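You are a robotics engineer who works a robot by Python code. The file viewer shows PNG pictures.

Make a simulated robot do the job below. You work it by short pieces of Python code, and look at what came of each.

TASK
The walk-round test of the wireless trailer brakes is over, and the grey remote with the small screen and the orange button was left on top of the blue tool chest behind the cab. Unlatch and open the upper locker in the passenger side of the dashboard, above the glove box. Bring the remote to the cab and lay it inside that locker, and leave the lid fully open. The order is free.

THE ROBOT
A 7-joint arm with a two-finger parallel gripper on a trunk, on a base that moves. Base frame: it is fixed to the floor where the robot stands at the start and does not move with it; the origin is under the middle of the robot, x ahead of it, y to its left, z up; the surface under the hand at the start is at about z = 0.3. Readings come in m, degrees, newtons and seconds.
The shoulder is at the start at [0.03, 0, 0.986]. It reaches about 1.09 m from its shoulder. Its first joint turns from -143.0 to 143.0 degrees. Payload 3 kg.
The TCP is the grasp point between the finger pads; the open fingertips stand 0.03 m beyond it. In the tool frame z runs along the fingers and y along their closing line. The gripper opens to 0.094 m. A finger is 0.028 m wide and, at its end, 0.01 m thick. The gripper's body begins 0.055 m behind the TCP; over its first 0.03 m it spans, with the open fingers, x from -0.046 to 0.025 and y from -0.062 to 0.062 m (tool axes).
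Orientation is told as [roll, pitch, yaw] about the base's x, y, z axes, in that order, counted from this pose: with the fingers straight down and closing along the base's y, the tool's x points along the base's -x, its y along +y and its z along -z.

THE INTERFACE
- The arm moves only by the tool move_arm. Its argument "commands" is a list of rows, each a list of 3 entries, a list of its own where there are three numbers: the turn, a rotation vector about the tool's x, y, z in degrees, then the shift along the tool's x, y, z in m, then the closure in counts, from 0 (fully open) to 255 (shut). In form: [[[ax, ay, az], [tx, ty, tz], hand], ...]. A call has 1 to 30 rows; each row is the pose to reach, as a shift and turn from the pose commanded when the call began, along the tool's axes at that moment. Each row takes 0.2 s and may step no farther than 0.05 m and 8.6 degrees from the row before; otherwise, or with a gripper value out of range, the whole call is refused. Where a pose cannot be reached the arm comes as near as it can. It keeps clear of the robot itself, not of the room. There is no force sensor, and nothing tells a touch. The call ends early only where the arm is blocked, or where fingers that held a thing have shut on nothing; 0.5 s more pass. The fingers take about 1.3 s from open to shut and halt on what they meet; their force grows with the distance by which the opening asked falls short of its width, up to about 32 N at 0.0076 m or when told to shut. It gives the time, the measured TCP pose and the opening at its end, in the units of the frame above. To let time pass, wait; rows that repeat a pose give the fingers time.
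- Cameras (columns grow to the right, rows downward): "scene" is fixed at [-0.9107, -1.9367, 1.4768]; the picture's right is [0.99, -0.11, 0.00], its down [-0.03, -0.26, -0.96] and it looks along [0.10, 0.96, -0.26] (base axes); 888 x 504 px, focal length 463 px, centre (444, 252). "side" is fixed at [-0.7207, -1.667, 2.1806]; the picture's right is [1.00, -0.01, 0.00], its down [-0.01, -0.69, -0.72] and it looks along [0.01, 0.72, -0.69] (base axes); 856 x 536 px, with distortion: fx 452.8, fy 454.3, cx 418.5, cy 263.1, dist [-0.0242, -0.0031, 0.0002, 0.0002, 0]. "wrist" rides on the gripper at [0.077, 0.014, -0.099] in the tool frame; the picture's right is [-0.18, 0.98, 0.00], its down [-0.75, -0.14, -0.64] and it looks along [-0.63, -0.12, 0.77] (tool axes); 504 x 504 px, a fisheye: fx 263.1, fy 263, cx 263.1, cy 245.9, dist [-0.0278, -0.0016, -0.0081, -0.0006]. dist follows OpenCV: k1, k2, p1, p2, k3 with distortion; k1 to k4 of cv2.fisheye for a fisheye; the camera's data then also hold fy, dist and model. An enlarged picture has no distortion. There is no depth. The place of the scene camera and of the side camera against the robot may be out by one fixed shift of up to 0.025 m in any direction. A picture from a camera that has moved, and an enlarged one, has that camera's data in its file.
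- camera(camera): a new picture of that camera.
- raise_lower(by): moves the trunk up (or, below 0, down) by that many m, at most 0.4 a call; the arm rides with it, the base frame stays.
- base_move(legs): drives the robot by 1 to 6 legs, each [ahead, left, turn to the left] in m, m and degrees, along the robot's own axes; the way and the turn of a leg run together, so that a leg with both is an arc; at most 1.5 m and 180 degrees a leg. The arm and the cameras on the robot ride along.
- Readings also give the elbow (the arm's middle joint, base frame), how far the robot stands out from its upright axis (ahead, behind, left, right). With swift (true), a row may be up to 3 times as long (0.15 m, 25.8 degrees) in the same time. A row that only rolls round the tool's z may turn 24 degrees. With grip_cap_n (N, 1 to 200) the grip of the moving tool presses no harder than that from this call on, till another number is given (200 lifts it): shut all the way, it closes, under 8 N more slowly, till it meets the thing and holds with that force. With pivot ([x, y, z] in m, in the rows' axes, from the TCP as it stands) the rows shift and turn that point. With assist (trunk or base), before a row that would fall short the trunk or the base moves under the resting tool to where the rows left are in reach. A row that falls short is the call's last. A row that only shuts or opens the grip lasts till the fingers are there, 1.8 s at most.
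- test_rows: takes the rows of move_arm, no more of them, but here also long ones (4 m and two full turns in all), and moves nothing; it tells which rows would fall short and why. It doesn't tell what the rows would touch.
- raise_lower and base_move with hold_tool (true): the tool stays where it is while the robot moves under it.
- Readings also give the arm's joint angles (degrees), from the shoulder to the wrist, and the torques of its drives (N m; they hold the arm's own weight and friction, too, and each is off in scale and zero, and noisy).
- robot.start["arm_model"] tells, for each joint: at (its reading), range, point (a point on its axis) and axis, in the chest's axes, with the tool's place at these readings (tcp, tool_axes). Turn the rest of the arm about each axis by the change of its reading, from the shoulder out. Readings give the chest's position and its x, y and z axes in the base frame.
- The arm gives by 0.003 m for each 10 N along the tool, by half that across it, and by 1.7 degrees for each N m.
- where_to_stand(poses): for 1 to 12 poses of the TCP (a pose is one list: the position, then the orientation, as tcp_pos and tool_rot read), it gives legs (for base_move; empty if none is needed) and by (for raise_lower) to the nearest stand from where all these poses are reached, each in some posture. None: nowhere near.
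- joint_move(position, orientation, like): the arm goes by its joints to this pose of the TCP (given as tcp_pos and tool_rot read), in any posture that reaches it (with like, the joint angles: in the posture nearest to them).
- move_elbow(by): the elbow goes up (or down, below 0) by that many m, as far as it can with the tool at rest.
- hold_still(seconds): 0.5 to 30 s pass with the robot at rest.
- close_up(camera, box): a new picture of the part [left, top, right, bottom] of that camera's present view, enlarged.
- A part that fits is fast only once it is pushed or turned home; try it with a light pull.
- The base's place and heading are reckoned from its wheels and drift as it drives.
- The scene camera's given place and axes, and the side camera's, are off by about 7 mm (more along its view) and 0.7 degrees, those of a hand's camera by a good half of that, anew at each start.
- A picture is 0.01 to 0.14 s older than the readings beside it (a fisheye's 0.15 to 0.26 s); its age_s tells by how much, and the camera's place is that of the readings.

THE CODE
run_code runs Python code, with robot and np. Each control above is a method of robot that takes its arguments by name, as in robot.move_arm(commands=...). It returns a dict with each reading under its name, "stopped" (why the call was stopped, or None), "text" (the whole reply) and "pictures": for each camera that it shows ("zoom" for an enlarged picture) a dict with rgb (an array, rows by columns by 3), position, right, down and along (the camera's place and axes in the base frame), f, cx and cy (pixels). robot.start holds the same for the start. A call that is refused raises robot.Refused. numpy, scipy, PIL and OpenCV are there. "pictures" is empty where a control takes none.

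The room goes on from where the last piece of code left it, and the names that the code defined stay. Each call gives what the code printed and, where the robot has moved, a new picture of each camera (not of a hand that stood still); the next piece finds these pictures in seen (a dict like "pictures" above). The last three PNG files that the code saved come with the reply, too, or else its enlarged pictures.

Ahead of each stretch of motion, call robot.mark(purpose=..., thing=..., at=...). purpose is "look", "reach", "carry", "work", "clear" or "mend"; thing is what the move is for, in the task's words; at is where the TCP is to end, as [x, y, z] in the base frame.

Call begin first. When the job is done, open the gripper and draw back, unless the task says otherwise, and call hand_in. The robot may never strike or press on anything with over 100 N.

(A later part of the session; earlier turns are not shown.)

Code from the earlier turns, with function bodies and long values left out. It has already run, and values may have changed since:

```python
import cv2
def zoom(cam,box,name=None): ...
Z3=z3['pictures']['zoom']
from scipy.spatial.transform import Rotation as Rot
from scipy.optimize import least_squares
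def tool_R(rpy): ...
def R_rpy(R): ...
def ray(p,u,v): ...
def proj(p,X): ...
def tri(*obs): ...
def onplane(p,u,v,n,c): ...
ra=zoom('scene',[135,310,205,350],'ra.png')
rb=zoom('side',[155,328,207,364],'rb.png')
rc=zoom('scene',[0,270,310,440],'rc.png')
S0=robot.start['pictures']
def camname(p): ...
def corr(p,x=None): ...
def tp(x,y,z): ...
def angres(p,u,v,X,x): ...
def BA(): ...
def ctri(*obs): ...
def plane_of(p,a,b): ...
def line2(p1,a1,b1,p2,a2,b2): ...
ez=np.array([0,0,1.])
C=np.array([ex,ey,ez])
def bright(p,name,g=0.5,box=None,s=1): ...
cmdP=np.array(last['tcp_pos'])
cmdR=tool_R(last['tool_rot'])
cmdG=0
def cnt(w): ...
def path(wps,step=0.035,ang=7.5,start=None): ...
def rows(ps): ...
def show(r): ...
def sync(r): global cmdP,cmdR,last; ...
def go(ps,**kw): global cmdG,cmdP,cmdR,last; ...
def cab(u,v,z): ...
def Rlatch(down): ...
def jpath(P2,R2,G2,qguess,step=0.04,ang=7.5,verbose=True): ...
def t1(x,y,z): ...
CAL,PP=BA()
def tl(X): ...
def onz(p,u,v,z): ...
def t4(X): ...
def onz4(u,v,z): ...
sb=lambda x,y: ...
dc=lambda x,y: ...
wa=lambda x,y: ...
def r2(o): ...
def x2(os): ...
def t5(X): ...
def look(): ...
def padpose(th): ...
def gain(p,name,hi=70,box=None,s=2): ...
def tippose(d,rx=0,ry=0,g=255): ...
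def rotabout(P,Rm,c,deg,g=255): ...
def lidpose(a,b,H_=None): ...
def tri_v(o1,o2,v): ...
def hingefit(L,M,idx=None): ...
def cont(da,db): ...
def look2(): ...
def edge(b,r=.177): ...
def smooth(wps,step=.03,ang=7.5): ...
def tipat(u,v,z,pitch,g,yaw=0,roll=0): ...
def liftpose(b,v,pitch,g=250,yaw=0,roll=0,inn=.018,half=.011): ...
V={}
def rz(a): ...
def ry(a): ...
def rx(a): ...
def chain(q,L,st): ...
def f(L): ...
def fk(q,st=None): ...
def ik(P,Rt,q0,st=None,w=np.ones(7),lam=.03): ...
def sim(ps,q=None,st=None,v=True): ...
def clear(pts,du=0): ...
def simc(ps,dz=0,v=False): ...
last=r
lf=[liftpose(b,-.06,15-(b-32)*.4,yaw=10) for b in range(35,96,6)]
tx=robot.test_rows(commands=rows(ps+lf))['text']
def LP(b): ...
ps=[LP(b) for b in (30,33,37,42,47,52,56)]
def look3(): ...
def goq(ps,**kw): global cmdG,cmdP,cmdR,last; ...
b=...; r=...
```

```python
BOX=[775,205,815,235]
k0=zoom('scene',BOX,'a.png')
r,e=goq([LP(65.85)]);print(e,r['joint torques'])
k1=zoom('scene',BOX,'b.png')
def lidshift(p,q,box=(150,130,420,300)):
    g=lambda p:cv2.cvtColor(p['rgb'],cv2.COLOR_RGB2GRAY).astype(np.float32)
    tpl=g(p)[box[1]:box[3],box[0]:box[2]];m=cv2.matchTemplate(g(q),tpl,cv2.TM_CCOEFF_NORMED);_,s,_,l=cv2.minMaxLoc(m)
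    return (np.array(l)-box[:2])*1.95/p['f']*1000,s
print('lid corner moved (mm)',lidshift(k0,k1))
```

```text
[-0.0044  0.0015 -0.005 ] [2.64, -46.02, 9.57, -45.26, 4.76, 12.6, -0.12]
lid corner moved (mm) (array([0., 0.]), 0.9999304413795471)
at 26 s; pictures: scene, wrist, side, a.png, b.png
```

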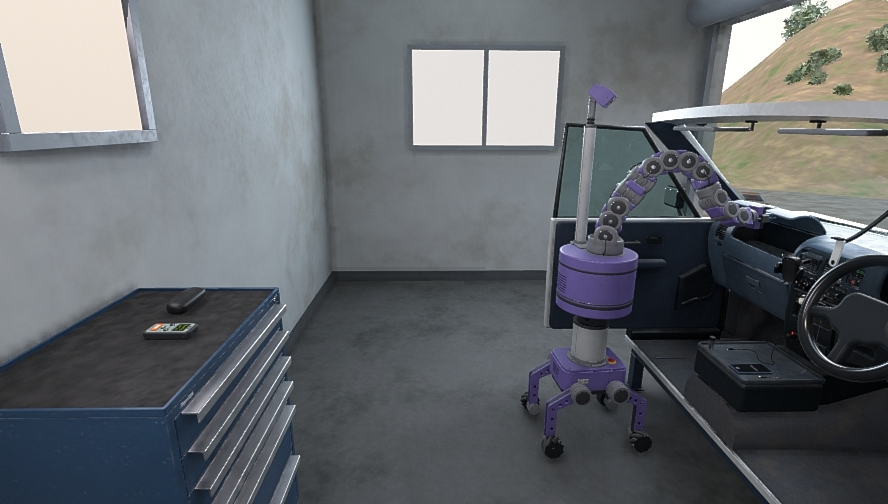

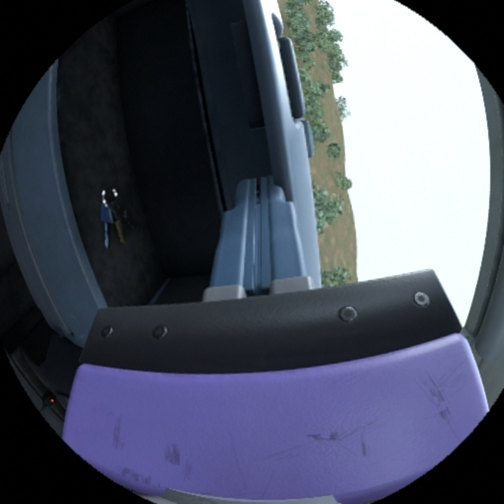

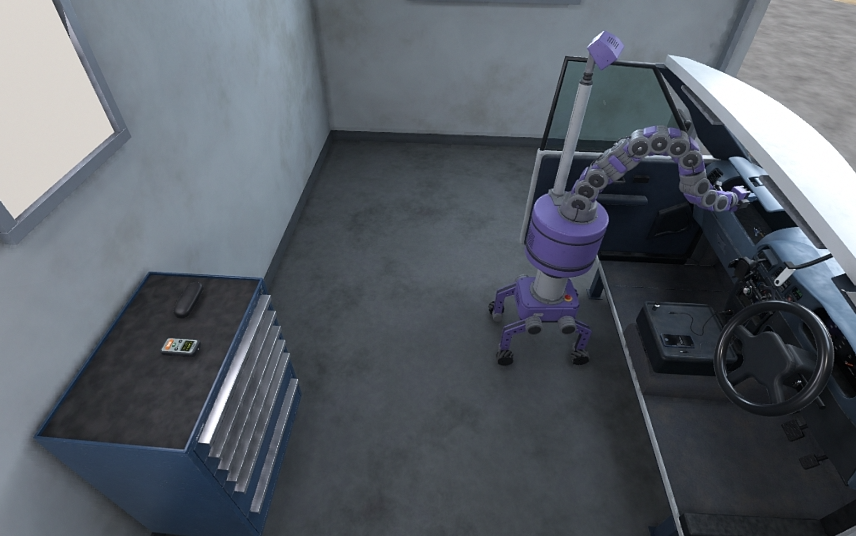

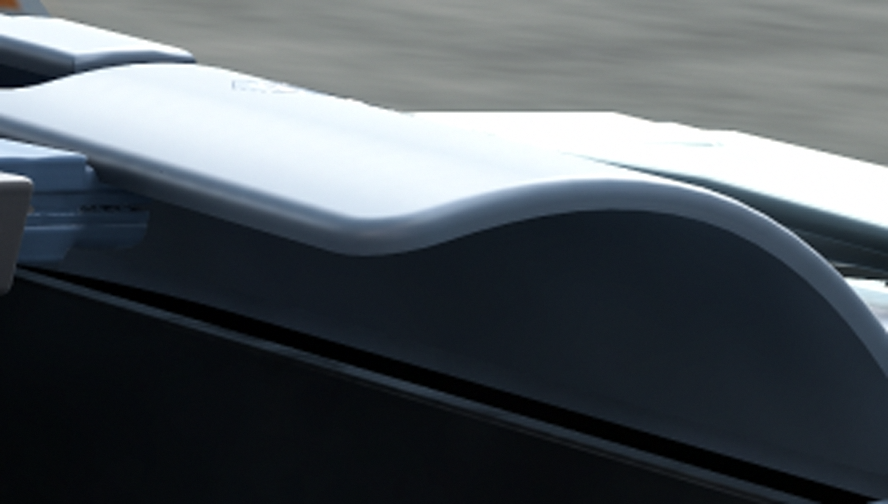

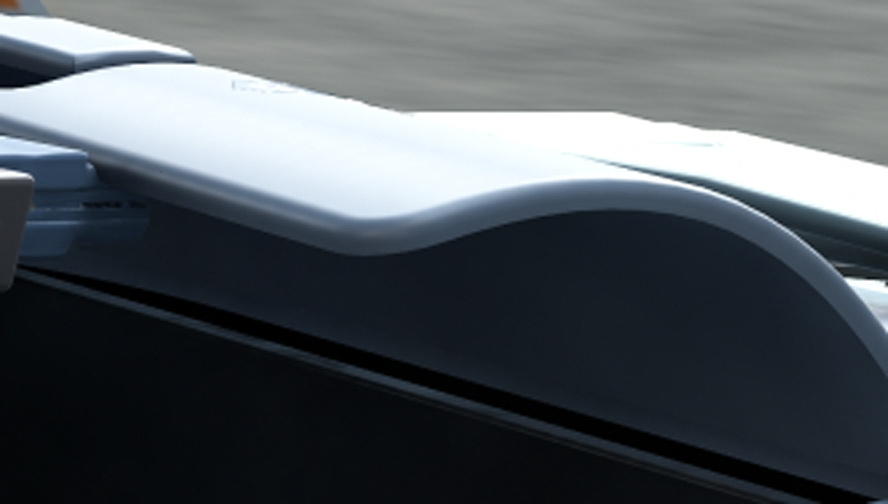

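```python
i1=zoom('scene',[732,222,798,262]);gain(i1,'a.png',90,None,1.4)
i2=zoom('side',[718,172,790,250]);gain(i2,'b.png',90,None,1.4)
i3=robot.camera(camera='wrist')['pictures']['wrist'];gain(i3,'c.png',70,(0,0,320,330),3)
```

```text
at 26 s; pictures: a.png, b.png, c.png
```

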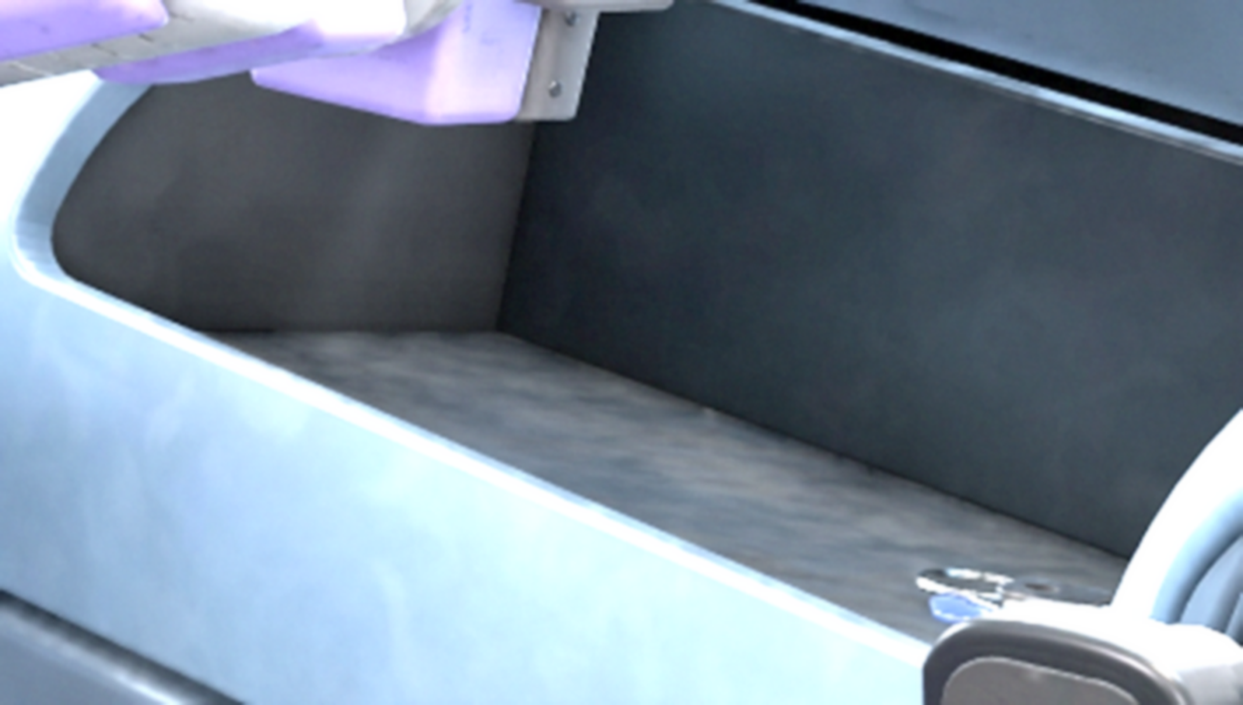

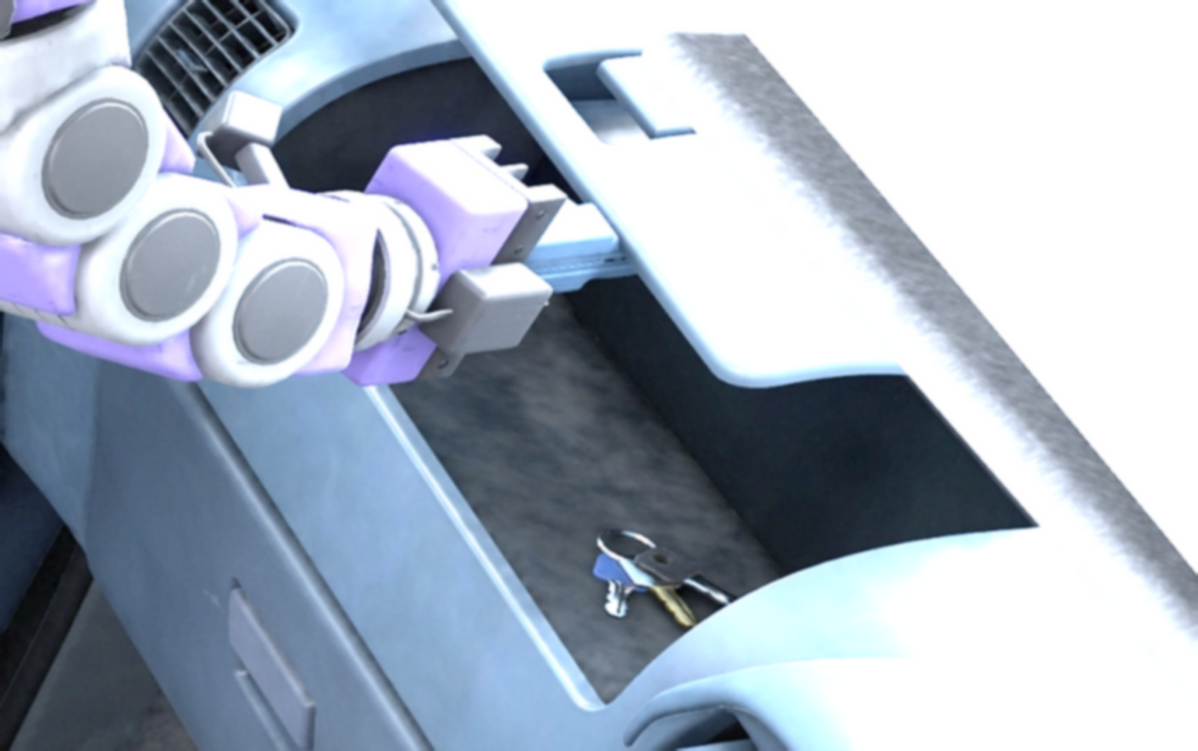

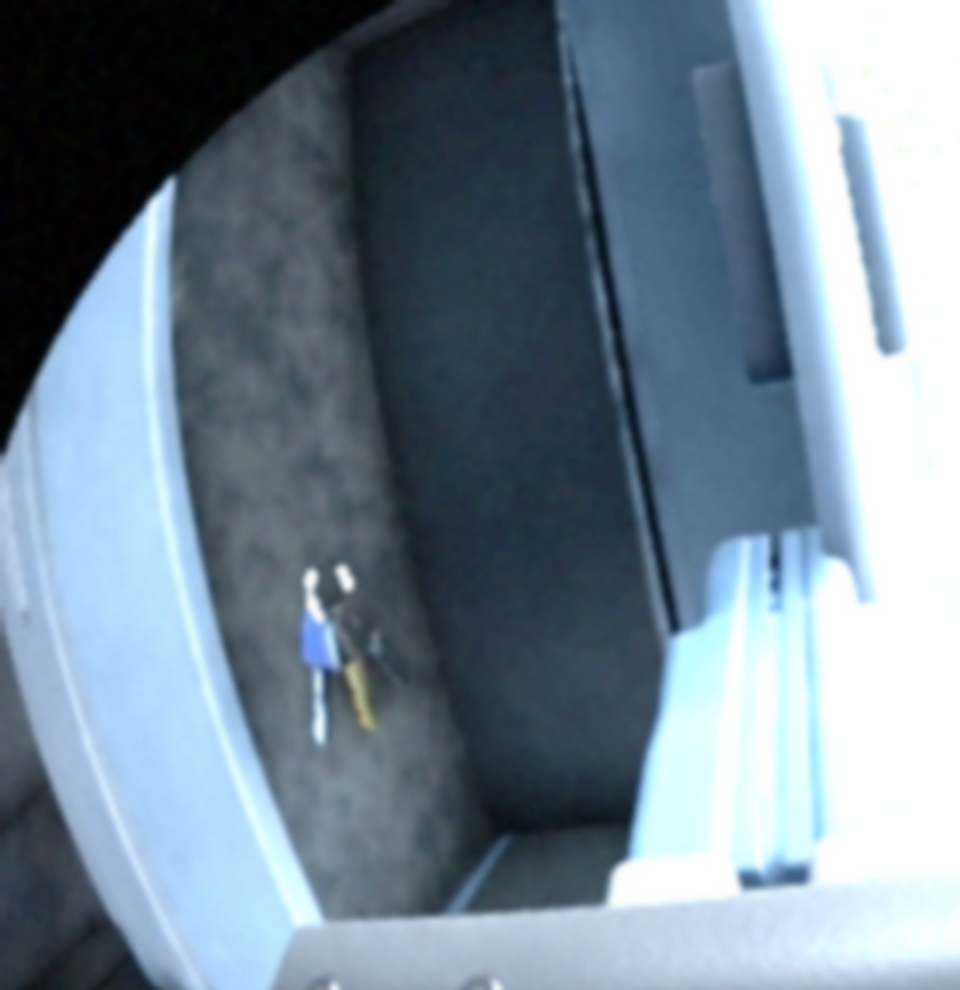

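```python
A_=lambda x,y:(i1,x/1.4,y/1.4);B_=lambda x,y:(i2,x/1.4,y/1.4);W_=lambda x,y:(i3,x/3,y/3)
def xc(os):
    A=np.zeros((2,2));b=np.zeros(2);rs=[]
    for o in os:
        a,d=ray(corr(o[0]),o[1],o[2]);a=(C@a)[[0,2]];d=(C@d)[[0,2]];d/=np.linalg.norm(d);M=np.eye(2)-np.outer(d,d);A+=M;b+=M@a;rs.append((a,d))
    X=np.linalg.solve(A,b);return X,[round(1000*float((X-a)[0]*d[1]-(X-a)[1]*d[0]),1) for a,d in rs]
for n,o in dict(corner=[A_(497,331),W_(350,57)],bluekey=[A_(955,607),B_(612,568),W_(316,642)],keytip=[B_(615,614),W_(320,742)],goldtip=[B_(690,625),W_(370,728)],ring=[A_(955,580),B_(625,543),W_(328,583)]).items():
    X,e=ctri(*o);print(n,C@X,e)
print('floor/back',xc([A_(850,460),B_(690,458),W_(395,480)]))
print('sill inner',xc([A_(600,503),B_(495,543),W_(190,480)]))
print('sill outer',xc([A_(600,520),B_(480,548),W_(165,480)]))
print('back top',xc([A_(1000,90),W_(610,400)]))
print('lid edge',xc([(k1,200,205),B_(680,322),W_(790,380)]))
print('lid edge2',xc([(k1,200,205),W_(790,380)]))
print('remote pts',PP[:7]@C.T)
zt=PP[3:5,2].mean();print('face z',zt)
for n,uv in dict(f1=(237,153),f2=(681,181),f3=(571,366),f4=(127,335)).items(): print(n,onplane(corr(rb),*uv,ez,zt),C@onplane(corr(rb),*uv,ez,zt))
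for n,o in dict(cnear=[(rc,472,407),(S0['side'],190,451)],cfar=[(rc,796,59),(Z3,820,42)],matfar=[(rc,785,68),(Z3,803,56)],matfar2=[(rc,400,70),(Z3,216,25)],handle=[(rc,818,108),(S0['side'],271,295)],handlen=[(rc,568,421),(S0['side'],209,444)]).items():
    X,e=ctri(*o);print(n,X,C@X,e)
print('seam');line2(rb,(200,395),(520,413),ra,(200,340),(560,338))
print('bottom');line2(rb,(200,409),(520,428),ra,(200,379),(560,376))
```

```text
corner [0.9032 0.2376 0.9261] [0.0014, 0.0014]
bluekey [ 0.8201 -0.0591  0.9277] [0.0009, 0.0014, 0.0018]
keytip [ 0.807  -0.093   0.9254] [0.0018, 0.0018]
goldtip [ 0.837  -0.1     0.9266] [0.0017, 0.0017]
ring [ 0.8341 -0.0402  0.9293] [0.0012, 0.0014, 0.0013]
floor/back (array([0.8991, 0.9281]), [0.2, 0.4, -0.7])
sill inner (array([0.7599, 0.9423]), [0.1, -0.4, 0.3])
sill outer (array([0.7507, 0.9416]), [-0.1, 0.4, -0.3])
back top (array([0.8145, 1.0602]), [-0.0, 0.0])
lid edge (array([0.7174, 1.1195]), [0.5, -0.1, -0.4])
lid edge2 (array([0.7225, 1.1188]), [-0.0, 0.0])
remote pts [[-1.4382 -0.8918  0.9792]
 [-1.4392 -0.9235  0.9794]
 [-1.3767 -0.907   0.966 ]
 [-1.4243 -0.9293  0.9772]
 [-1.3952 -0.8856  0.9763]
 [-1.2716 -0.5667  0.9635]
 [-1.7257 -0.5702  0.9636]]
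face z 0.976741100590671
f1 [-1.5591 -0.75    0.9767] [-1.4878 -0.8831  0.9767]
f2 [-1.4563 -0.7585  0.9767] [-1.3847 -0.8826  0.9767]
f3 [-1.4631 -0.8087  0.9767] [-1.3871 -0.9331  0.9767]
f4 [-1.5637 -0.7998  0.9767] [-1.488  -0.933   0.9767]
cnear [-1.3657 -1.1272  0.9602] [-1.2622 -1.2419  0.9602] [0.006, 0.006]
cfar [-1.3162 -0.4537  0.9636] [-1.2716 -0.5667  0.9636] [0.0001, 0.0001]
matfar [-1.3284 -0.4595  0.9551] [-1.2833 -0.5736  0.9551] [0.0006, 0.0006]
matfar2 [-1.7641 -0.4242  0.9536] [-1.7204 -0.5763  0.9536] [0.0, 0.0]
handle [-1.2826 -0.503   0.9209] [-1.2338 -0.6129  0.9209] [0.0017, 0.0017]
handlen [-1.3311 -1.0876  0.9203] [-1.2313 -1.1995  0.9203] [0.0, 0.0]
seam
[-1.5484 -0.8082  0.9659] [-1.4765 -0.8131  0.9656] yaw from y -86.03340148643595
bottom
[-1.5536 -0.8048  0.9559] [-1.4808 -0.8104  0.956 ] yaw from y -85.58550303456308
at 26 s; pictures: none, as the robot has not moved
```

```python
P0=cmdP.copy()
ps=[(P0+cab(-.006,0,-.012),cmdR,250),(P0+cab(-.025,0,-.022),cmdR,250),(P0+cab(-.05,0,-.025),cmdR,250)]
robot.mark(purpose='clear',thing='lid of the upper locker',at=ps[-1][0].tolist())
r=go(ps)
k2=zoom('scene',BOX,'a.png');print('lid corner moved (mm)',lidshift(k0,k2))
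sw1=zoom('scene',[780,240,888,400],'b.png');sw2=zoom('side',[700,280,850,430],'c.png')
def Rgr(pitch,head):
    return Rot.from_euler('z',head,degrees=True).as_matrix()@tool_R([0,-(90-pitch),0])
Gp=cab(-1.397,-.908,.988)
print(robot.where_to_stand(poses=[Gp.tolist()+R_rpy(Rgr(39,175)).tolist()])['text'])
```

```text
t 27.0
stopped None
tcp_pos [0.6529, -0.1278, 1.0922]
tool_rot [88.7, 0.0, -77.0]
opening 0.0028
joint angles [29.7, 10.4, -4.6, 32.5, 141.5, 26.3, -72.6]
joint torques [0.7, -14.68, 2.18, -2.85, 0.91, 1.01, 0.11]
elbow [0.3244, -0.1354, 1.3005]
robot x, y, heading [-0.0029, -0.0005, -0.1]
chest position [0.0021, -0.0006, 1.0201]
err pos(cab) [-0.0003 -0.0011  0.0018] rot(cab) [ 0.0494 -0.1522  0.    ]
lid corner moved (mm) (array([0., 0.]), 0.9997850060462952)
legs: [[-0.75, -0.45, 0.0]]
by: 0.0
at 27 s; pictures: scene, wrist, side, a.png, b.png, c.png
```

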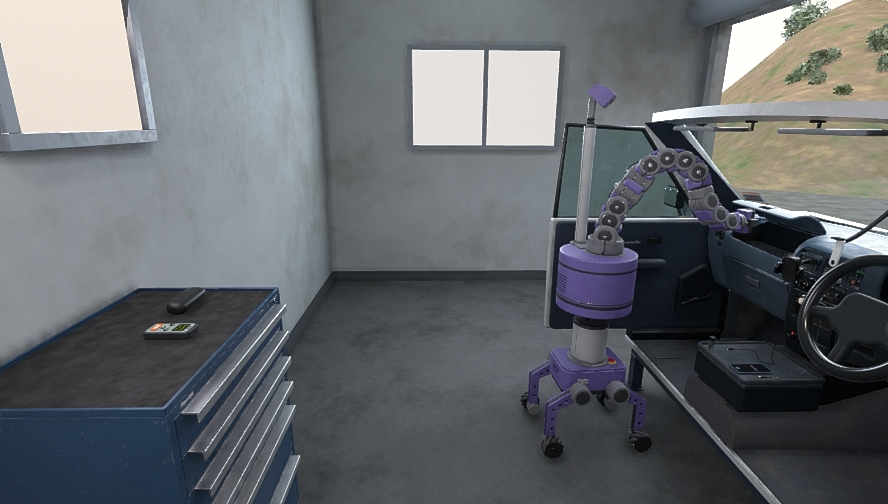

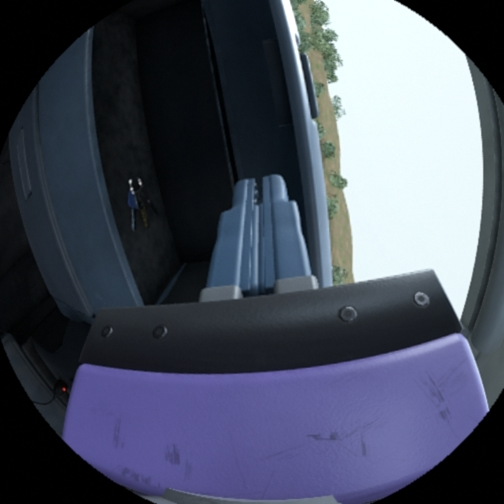

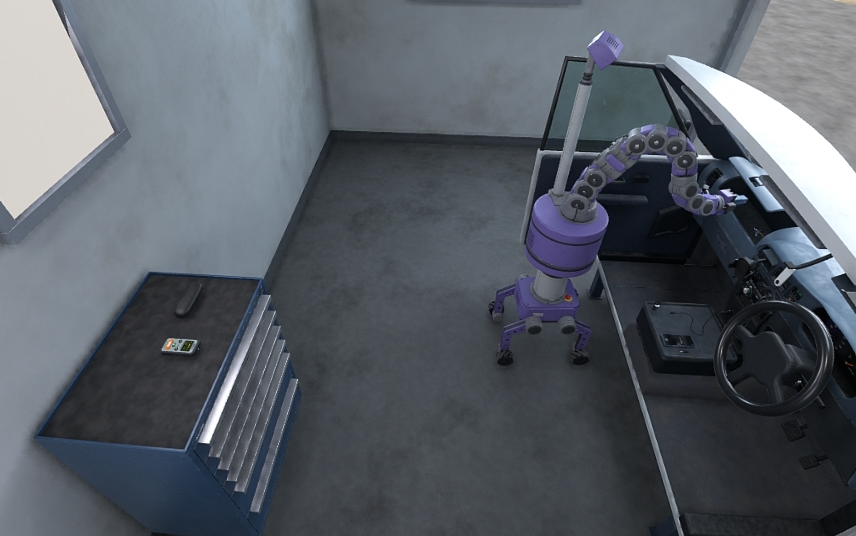

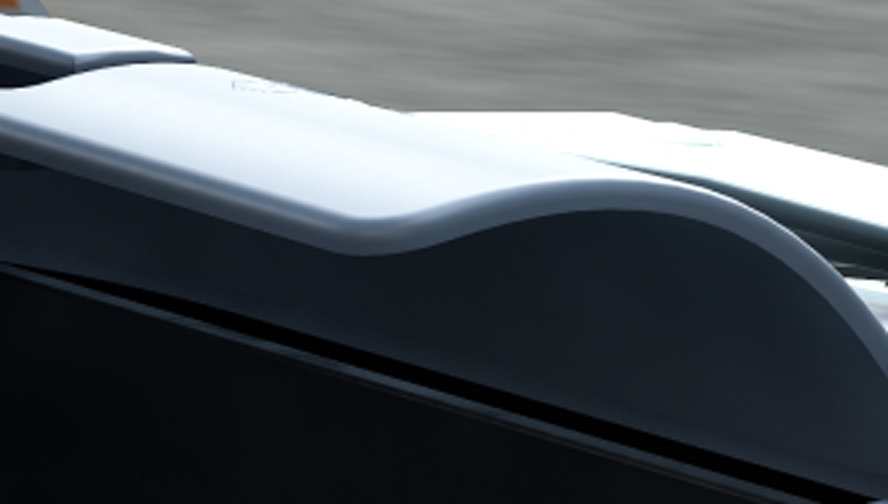

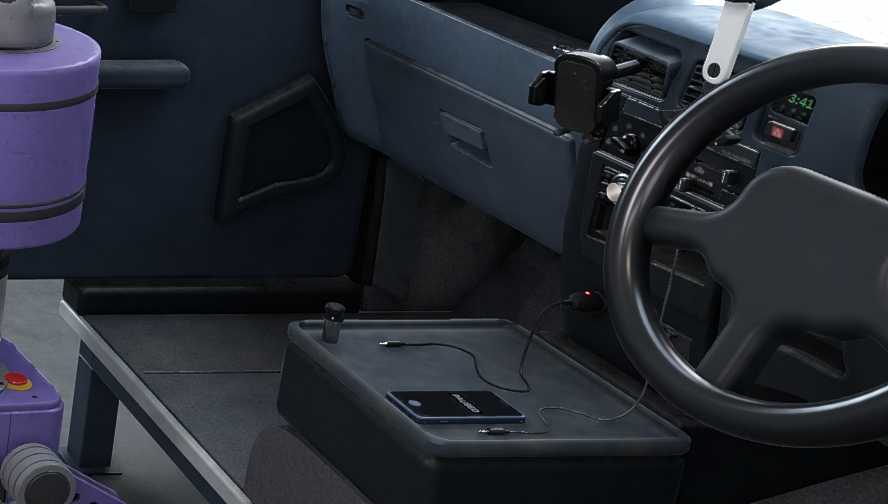

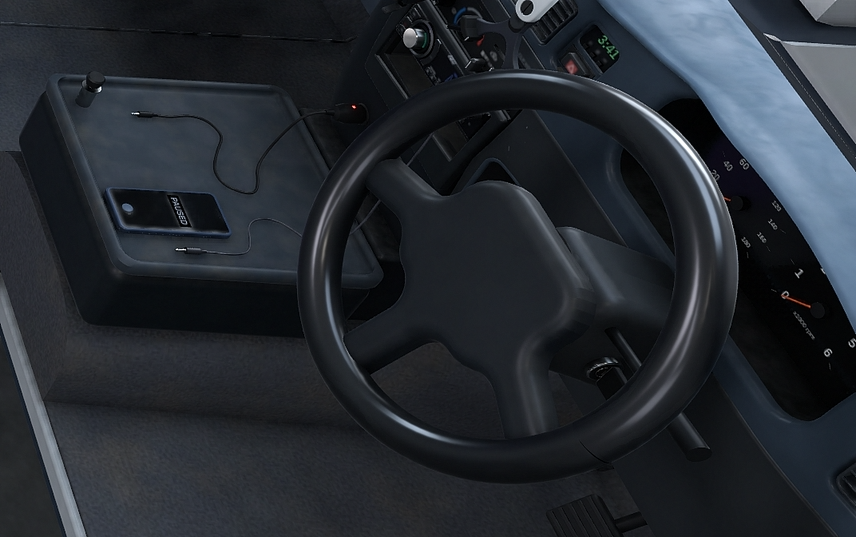

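```python
def leg_to(frm,to):
    d=np.array(to[:2])-np.array(frm[:2]);th=to[2]-frm[2];t=np.radians(th)
    k=1 if abs(t)<1e-6 else (t/2)/np.sin(t/2)
    v=rz(-np.radians(frm[2])-t/2)[:2,:2]@d*k;return [float(v[0]),float(v[1]),float(th)]
b0=last['robot x, y, heading'];b1=[*cab(-.6,-.12,0)[:2],-35];b2=[*cab(-.57,-.908,0)[:2],-170]
print(leg_to(b0,b1),b1,leg_to(b1,b2),b2)
robot.mark(purpose='reach',thing='grey remote',at=Gp.tolist())
r=robot.base_move(legs=[leg_to(b0,b1)]);show(r);sync(r)
```

```text
[-0.5656794549132833, -0.2500035648331957, -34.9] [np.float64(-0.6081755079847664), np.float64(-0.06724991812241456), -35] [0.9912389415618917, 0.16908408044836726, -135.0] [np.float64(-0.6469683923271685), np.float64(-0.8548660125011398), -170]
t 30.6
stopped None
tcp_pos [-0.1766, -0.5544, 1.0927]
tool_rot [88.6, 0.0, -113.2]
opening 0.0028
joint angles [29.6, 10.4, -4.6, 32.5, 141.5, 26.3, -72.5]
joint torques [1.26, -13.9, 2.34, -2.57, 0.94, 1.01, 0.11]
elbow [-0.4455, -0.3709, 1.3032]
robot x, y, heading [-0.6241, -0.0677, -36.5]
chest position [-0.625, -0.0683, 1.0189]
at 31 s; pictures: scene, wrist, side
```

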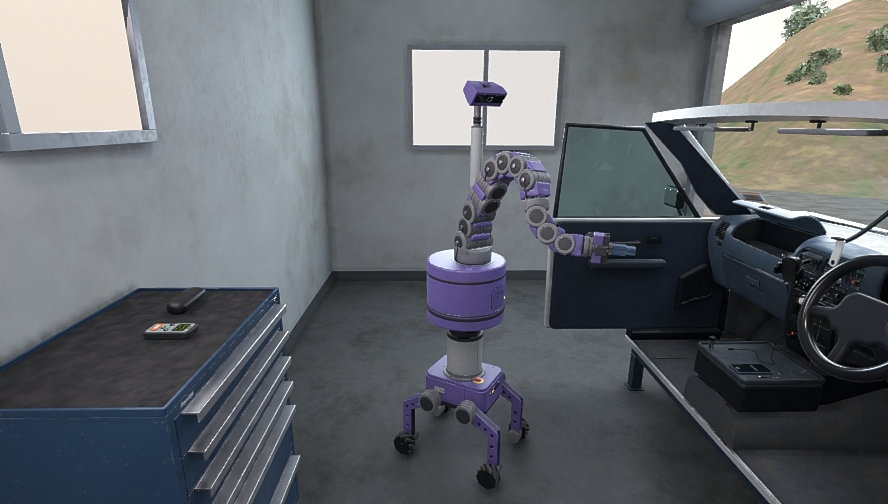

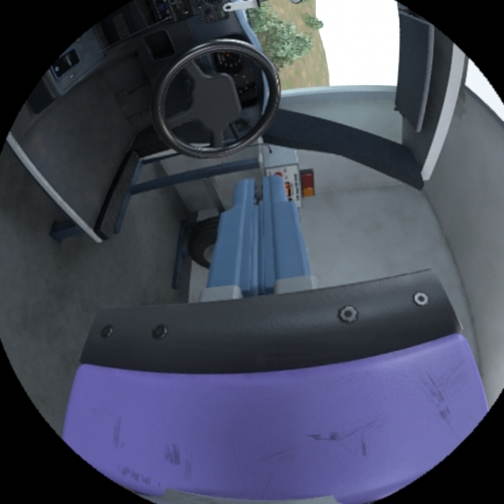

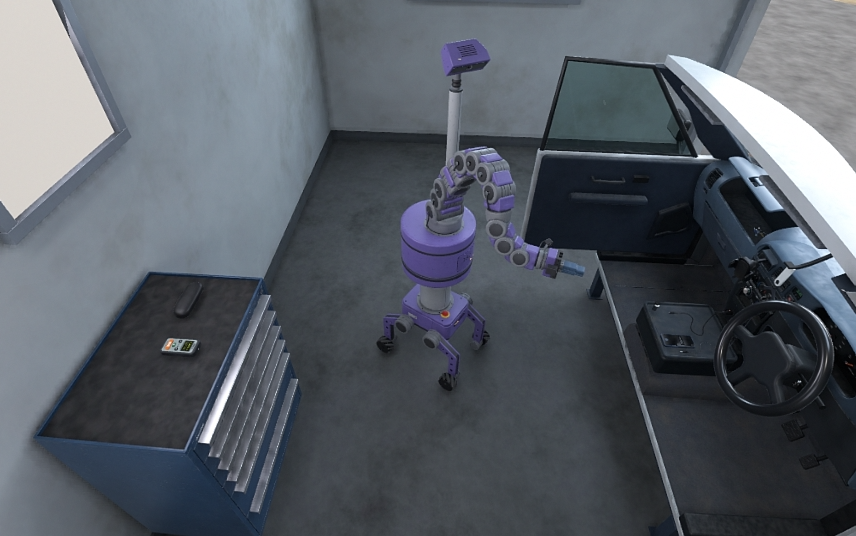

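```python
r=robot.base_move(legs=[leg_to(last['robot x, y, heading'],b2)]);show(r);sync(r)
T=np.array(last['tcp_pos']);R=tool_R(last['tool_rot'])
def zoomat(cam,X,h,name=None):
    u,v=proj(corr(S0[cam]),X)[0];W,Hh=S0[cam]['rgb'].shape[1::-1]
    return zoom(cam,[int(max(0,u-h)),int(max(0,v-h*.6)),int(min(W,u+h)),int(min(Hh,v+h*.6))],name)
m1=zoomat('scene',T-R[:,2]*.03,70,'a.png');m2=zoomat('side',T-R[:,2]*.03,60,'b.png')
```

```text
t 36.4
stopped None
tcp_pos [-1.3135, -0.7952, 1.0934]
tool_rot [88.6, 0.0, 108.4]
opening 0.0028
joint angles [29.8, 10.4, -4.6, 32.5, 141.3, 26.4, -72.4]
joint torques [0.5, -13.85, 2.46, -2.9, 1.11, 0.99, 0.04]
elbow [-0.9897, -0.7572, 1.3036]
robot x, y, heading [-0.651, -0.8622, -174.6]
chest position [-0.6546, -0.8612, 1.0194]
at 36 s; pictures: scene, wrist, side, a.png, b.png
```

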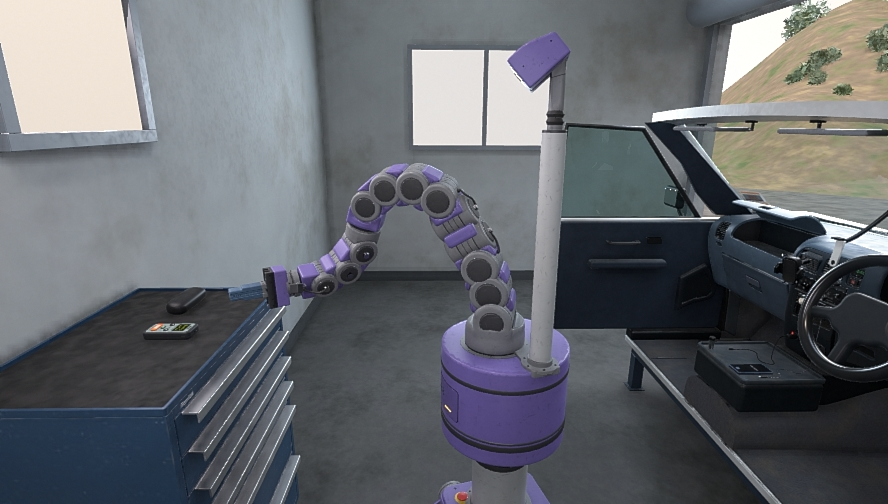

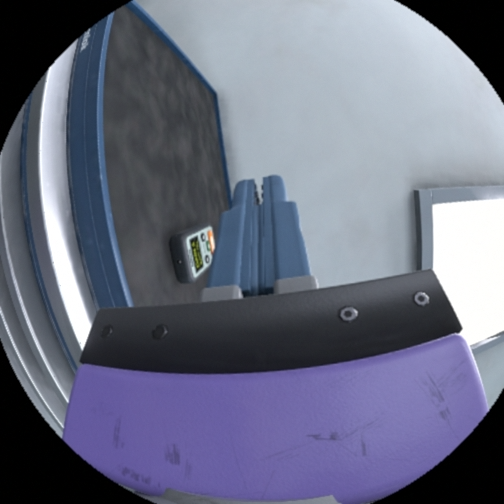

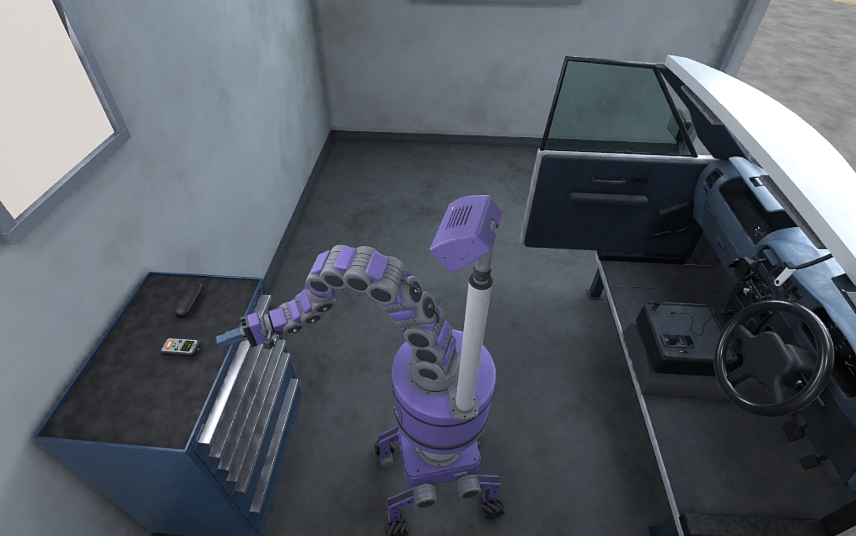

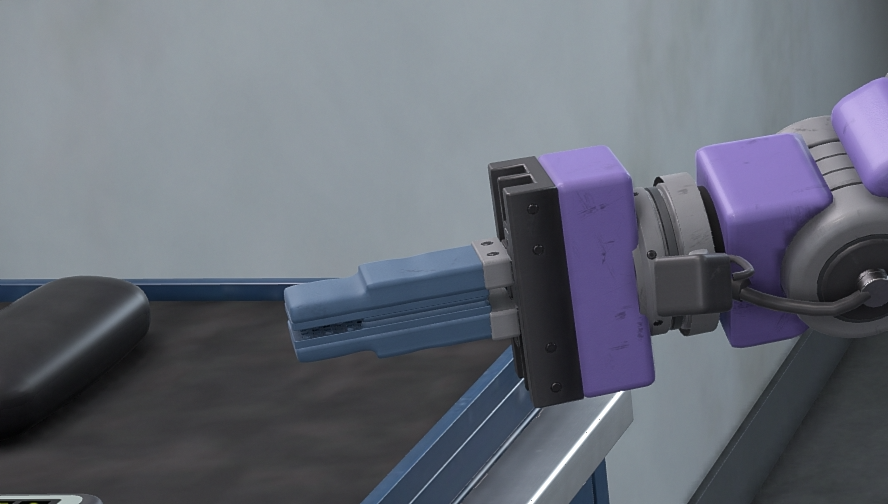

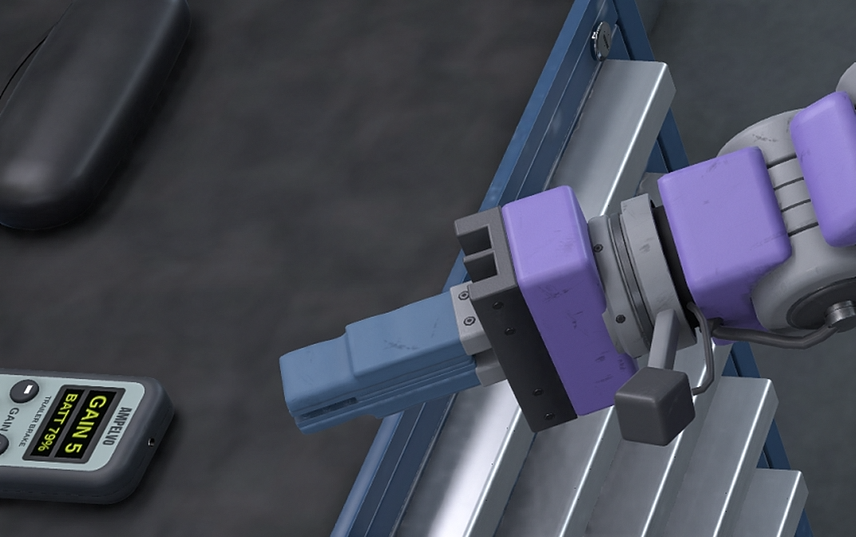

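```python
for n,o in dict(tip=[(m1,298,335),(m2,297,417)],s1=[(m1,532,208),(m2,498,305)],s2=[(m1,538,249),(m2,509,331)],s3=[(m1,550,347),(m2,537,392)],s4=[(m1,556,386),(m2,549,417)],cam=[(m1,692,283),(m2,655,406)]).items():
    X,e=ctri(*o);print(n,X,R.T@(X-T),e)
print('expected tip',T+R@[.014,0,.03])
m3=zoom('wrist',[160,215,230,290],'a.png')
print(proj(corr(m3),PP[:5]))
```

```text
tip [-1.3228 -0.8603  1.0869] [ 0.0588 -0.0058  0.0295] [0.0002, 0.0002]
s1 [-1.2342 -0.8344  1.1293] [ 0.0622  0.0344 -0.0637] [0.0001, 0.0001]
s2 [-1.2337 -0.8344  1.1116] [ 0.0624  0.0167 -0.0638] [0.0002, 0.0002]
s3 [-1.2327 -0.8339  1.0684] [ 0.0622 -0.0266 -0.0638] [0.0, 0.0]
s4 [-1.2316 -0.8345  1.0512] [ 0.0632 -0.0438 -0.0642] [0.0, 0.0]
cam [-1.1648 -0.8711  1.1078] [ 0.1189  0.0115 -0.1175] [0.0003, 0.0003]
expected tip [-1.3375 -0.818   1.0927]
[[ 257.2848   23.2985]
 [ 221.8727 -135.9057]
 [  27.6242   15.4464]
 [ 173.7071 -157.4352]
 [ 164.8853  106.4403]]
at 36 s; pictures: a.png
```

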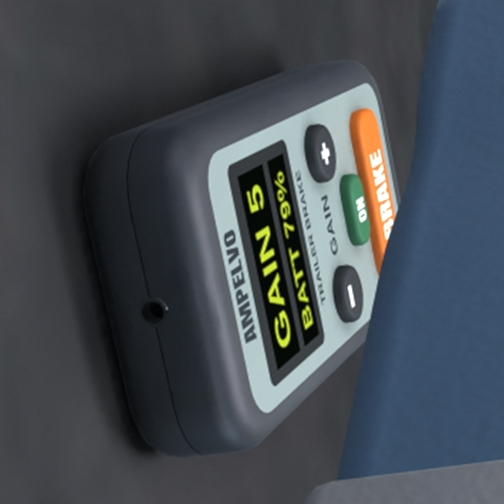

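```python
def fit_drift(pts,rays,c):
    def mp(x,X): return Rot.from_rotvec(x[3:]).as_matrix()@(X-c)+c+x[:3]
    def f(x):
        r=[x[3:5]/np.radians(.4)]
        for Xr,Xo in pts: r.append((mp(x,Xr)-Xo)/.001)
        for Xr,o in rays:
            a,d=ray(corr(o[0]),o[1],o[2]);e=mp(x,Xr)-a;r.append((e/np.linalg.norm(e)-d)/.004)
        return np.concatenate(r)
    s=least_squares(f,np.zeros(6));print('drift',s.x[:3],np.degrees(s.x[3:]),'res',np.abs(s.fun).max())
    x=s.x.copy();return (lambda X:mp(x,np.array(X))),np.degrees(x[5])
tipr=ctri((m1,298,335),(m2,297,417))[0]
toO,dpsi=fit_drift([(tipr,T+R@[.014,0,.03])],[(PP[0],(m3,352,295)),(PP[1],(m3,325,153)),(PP[2],(m3,155,310)),(PP[3],(m3,287,139)),(PP[4],(m3,275,386))],tipr)
RC=cab(-1.436,-.908,.9665)
print('remote centre',toO(RC),'mat',toO(cab(-1.41,-.908,.9555)))
head=175.3+dpsi
Rr=Rgr(39,head);fw=rz(np.radians(head))[:,0]
Gp=toO(RC)-fw*.04;Gp[2]=toO(cab(-1.41,-.908,.9555))[2]+.033
pre=smooth([(Gp-fw*.035+ez*.06,Rr,cnt(.085))],ang=8)
print(len(pre),Gp);sim(pre[::3]+[(Gp,Rr,0)])
print([round(float(min((P+Rm@np.array(c))[2] for c in [(.1,.03,-.1),(.1,0,-.1),(.1,0,-.13),(.025,-.065,-.055),(.014,-.055,.03)])),3) for P,Rm,G in pre])
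print(robot.test_rows(commands=rows(pre+[(Gp,Rr,0),(Gp+ez*.08-fw*.03,Rr,0)]))['text'])
```

```text
drift [-0.0144  0.0423  0.0051] [-0.1439 -0.399  -6.5255] res 0.9974821591190635
remote centre [-1.5129 -0.7167  0.9701] mat [-1.4873 -0.722   0.9593]
12 [-1.4737 -0.7245  0.9923]
[ 30.7  10.4  -6.4  31.2 140.3  24.3 -73. ] 0.0 top [-0.805 -0.884  1.354] wrist [-1.07  -0.823  1.109]
[ 33.4  10.5 -11.7  27.7 135.3  18.6 -74.3] 0.0 top [-0.876 -0.891  1.351] wrist [-1.108 -0.819  1.14 ]
[ 36.   11.2 -15.9  23.9 124.4  12.7 -72.4] 0.0 top [-0.887 -0.909  1.344] wrist [-1.149 -0.83   1.165]
[ 37.   12.7 -18.1  19.8  95.1   6.9 -57. ] 0.1 top [-0.904 -0.916  1.329] wrist [-1.19  -0.852  1.177]
[ 36.9  18.3 -17.9  14.7  23.8   4.   -1.8] 0.2 top [-0.957 -0.894  1.266] wrist [-1.252 -0.867  1.117]
[1.028, 1.026, 1.021, 1.017, 1.015, 1.013, 1.013, 1.013, 1.015, 1.017, 1.019, 1.023]
every row is in reach
at 36 s; pictures: scene, wrist, side
```

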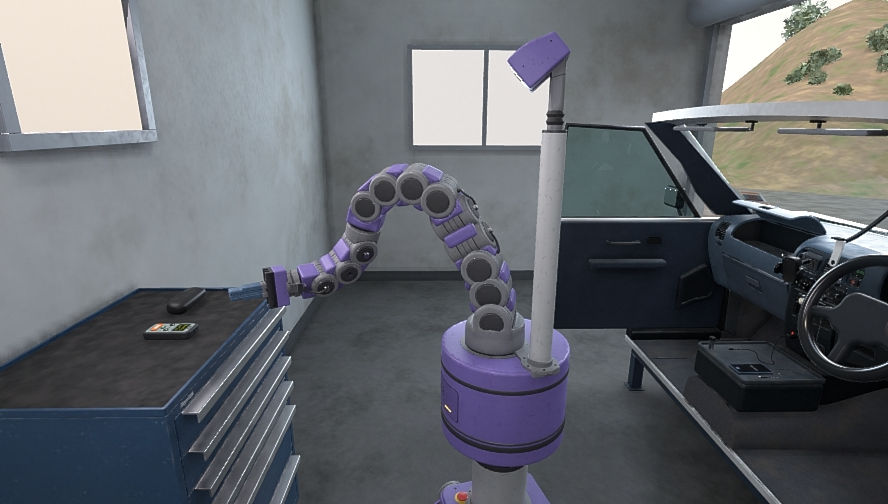

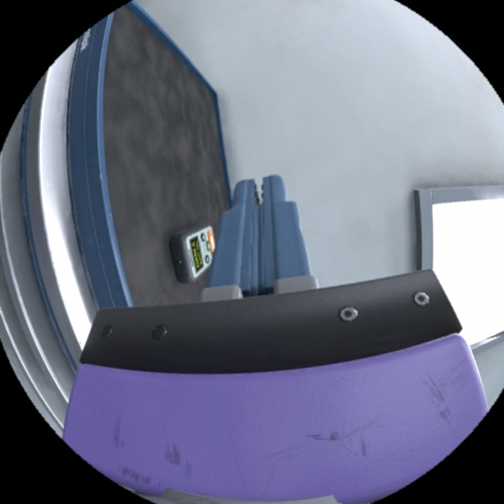

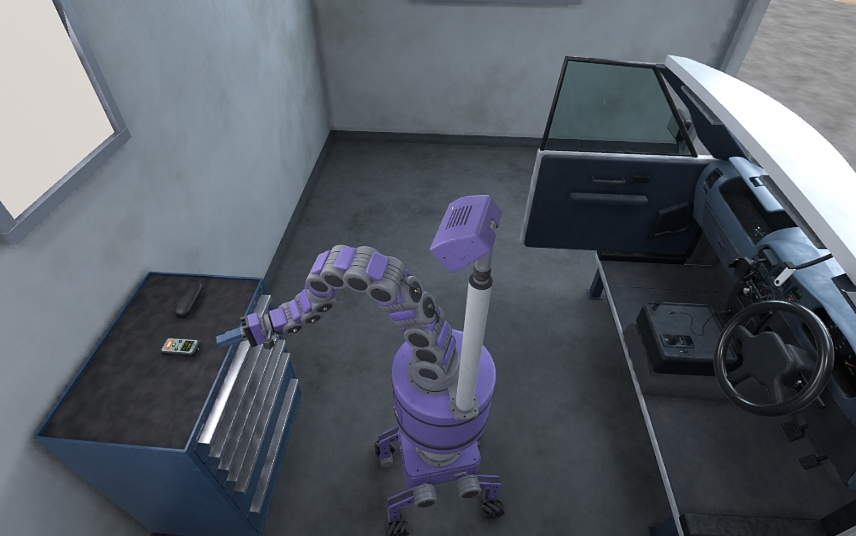

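```python
robot.mark(purpose='reach',thing='grey remote',at=Gp.tolist())
pre=smooth([(Gp-fw*.02+ez*.045,Rr,cnt(.085))],ang=8)
print([round(float(min((P+Rm@np.array(c))[2] for c in [(.1,.03,-.1),(.1,0,-.1),(.1,0,-.13),(.025,-.065,-.055),(.014,-.055,.03)])),3) for P,Rm,G in pre])
r=go(pre)
T=np.array(last['tcp_pos']);R=tool_R(last['tool_rot'])
Xv=cab(-1.36,-.908,1.01)
n1=zoomat('scene',Xv,65,'a.png');n2=zoomat('side',Xv,55,'b.png');n3=zoom('wrist',[140,90,400,280],'c.png')
```

```text
[1.027, 1.023, 1.017, 1.012, 1.009, 1.006, 1.004, 1.003, 1.003, 1.004, 1.005, 1.008]
t 39.2
stopped None
tcp_pos [-1.4548, -0.7295, 1.0386]
tool_rot [0.1, -50.7, 169.0]
opening 0.0849
joint angles [39.1, 15.6, -19.9, 15.5, 38.6, 5.4, -11.9]
joint torques [0.36, -16.32, 5.61, -6.08, 0.17, -0.53, 0.14]
elbow [-1.073, -0.8145, 1.2857]
robot x, y, heading [-0.6507, -0.8621, -174.6]
chest position [-0.6549, -0.8607, 1.0194]
err pos(cab) [-0.0007 -0.0011  0.0013] rot(cab) [-0.0947 -0.2916  0.3031]
at 39 s; pictures: scene, wrist, side, a.png, b.png, c.png
```

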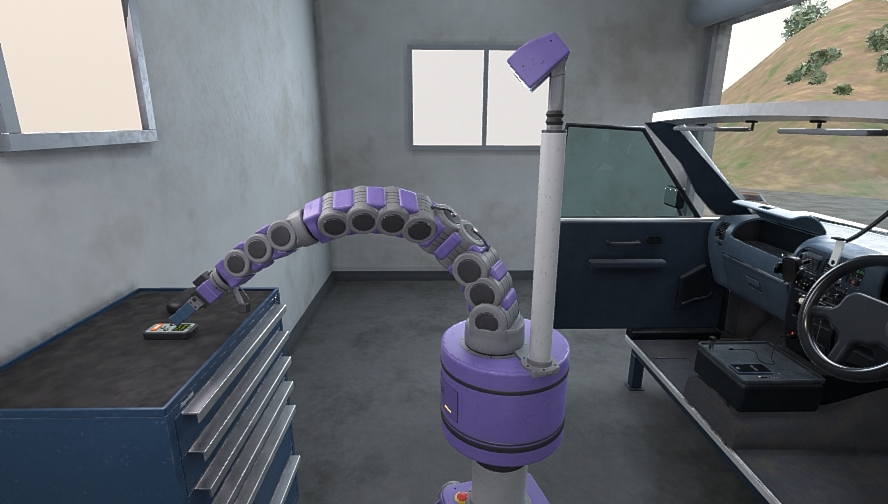

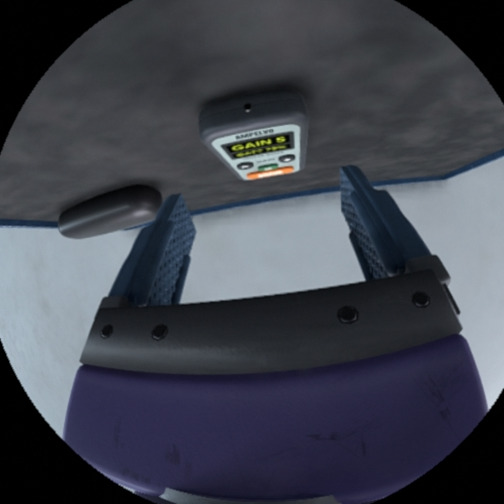

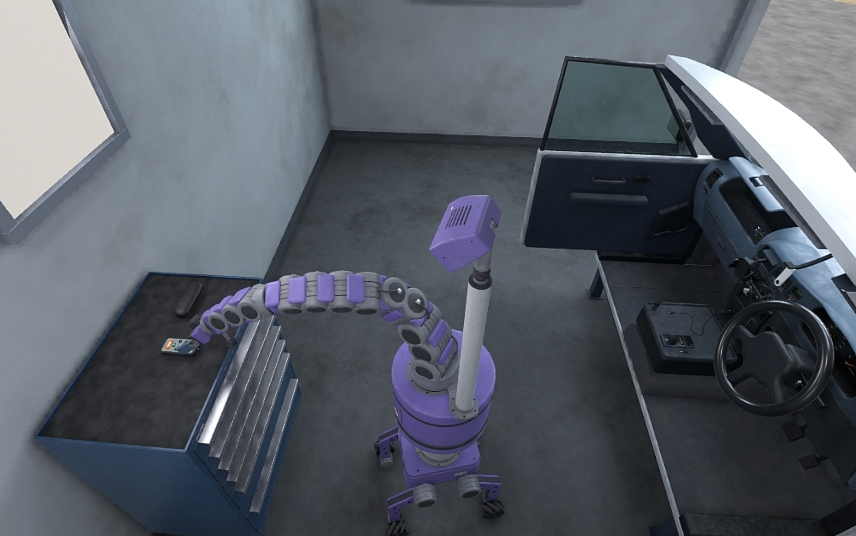

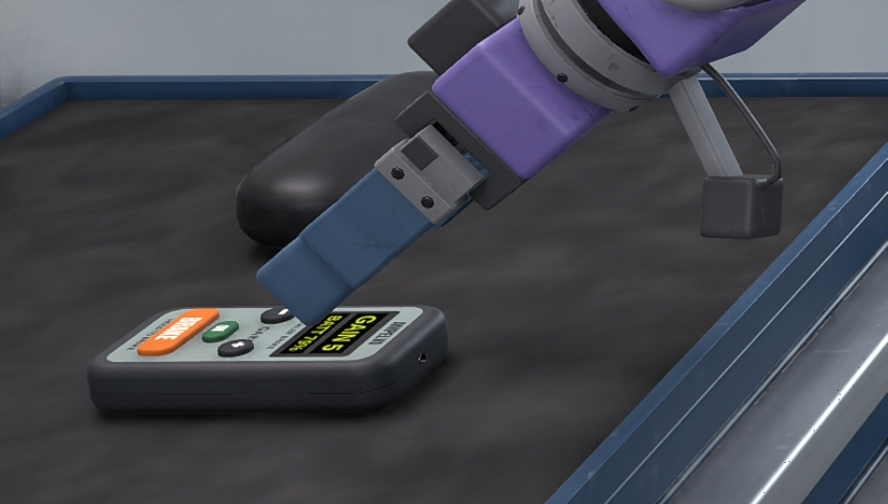

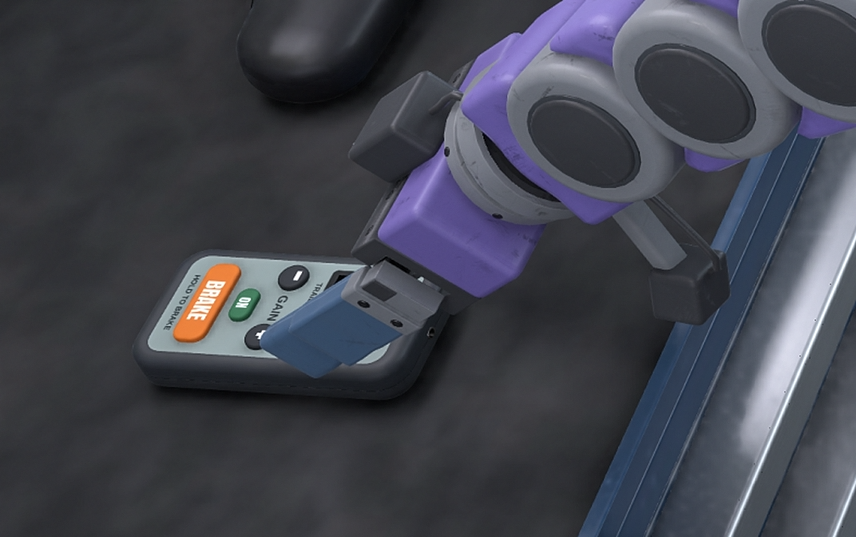

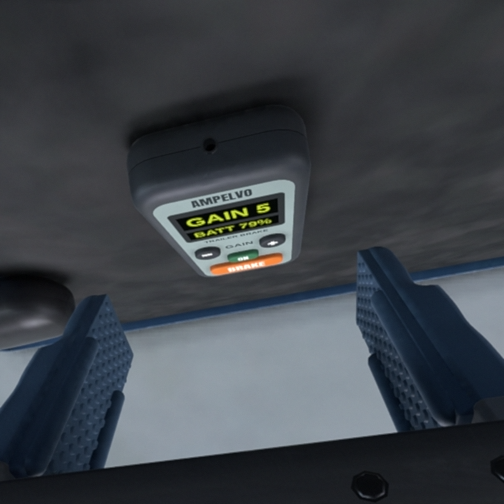

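```python
F={}
for n,o in dict(low=[(n1,309,327),(n2,316,377)],front=[(n1,256,275),(n2,260,345)],camlow=[(n1,752,238),(n2,703,324)],camlow2=[(n1,701,236),(n2,654,319)],scr1=[(n1,397,173),(n2,362,303)],scr2=[(n1,427,202),(n2,397,323)]).items():
    X,e=ctri(*o);F[n]=X;print(n,C@X,R.T@(toO(X)-T),e)
mid=(F['low']+F['front'])/2
toO,dpsi=fit_drift([(mid,T+R@[0,.0515,.029])],[(PP[0],(n3,207,255)),(PP[1],(n3,273,243)),(PP[2],(n3,210,144)),(PP[3],(n3,285,224)),(PP[4],(n3,168,217))],mid)
head=175.3+dpsi;Rr=Rgr(39,head);fw=rz(np.radians(head))[:,0];lf_=rz(np.radians(head))[:,1]
d=toO(RC)-T;print('centre rel TCP: fwd,left,up',d@fw,d@lf_,d[2],'head',head)
print('mat rel TCP',toO(cab(-1.41,-.908,.9555))[2]-T[2])
```

```text
low [-1.3901 -0.9581  1.0028] [0.0156 0.049  0.0313] [0.0003, 0.0003]
front [-1.4058 -0.9592  1.0248] [-0.0114  0.0499  0.0297] [0.0001, 0.0001]
camlow [-1.2257 -0.9386  1.031 ] [ 0.0969  0.0312 -0.1146] [0.0002, 0.0002]
camlow2 [-1.2458 -0.9384  1.0318] [ 0.0837  0.0308 -0.0995] [0.0002, 0.0002]
scr1 [-1.3436 -0.9658  1.069 ] [-0.0069  0.0571 -0.0464] [0.0002, 0.0002]
scr2 [-1.3334 -0.9662  1.0574] [ 0.0085  0.0577 -0.0471] [0.0001, 0.0001]
drift [-0.0108  0.0557  0.0064] [-0.0571  0.1396 -5.6037] res 1.6371657026053033
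centre rel TCP: fwd,left,up 0.06099039716307102 0.0021793867063031303 -0.06564422572648265 head 169.69632789928104
mat rel TCP -0.07670340208054505
at 39 s; pictures: none, as the robot has not moved
```

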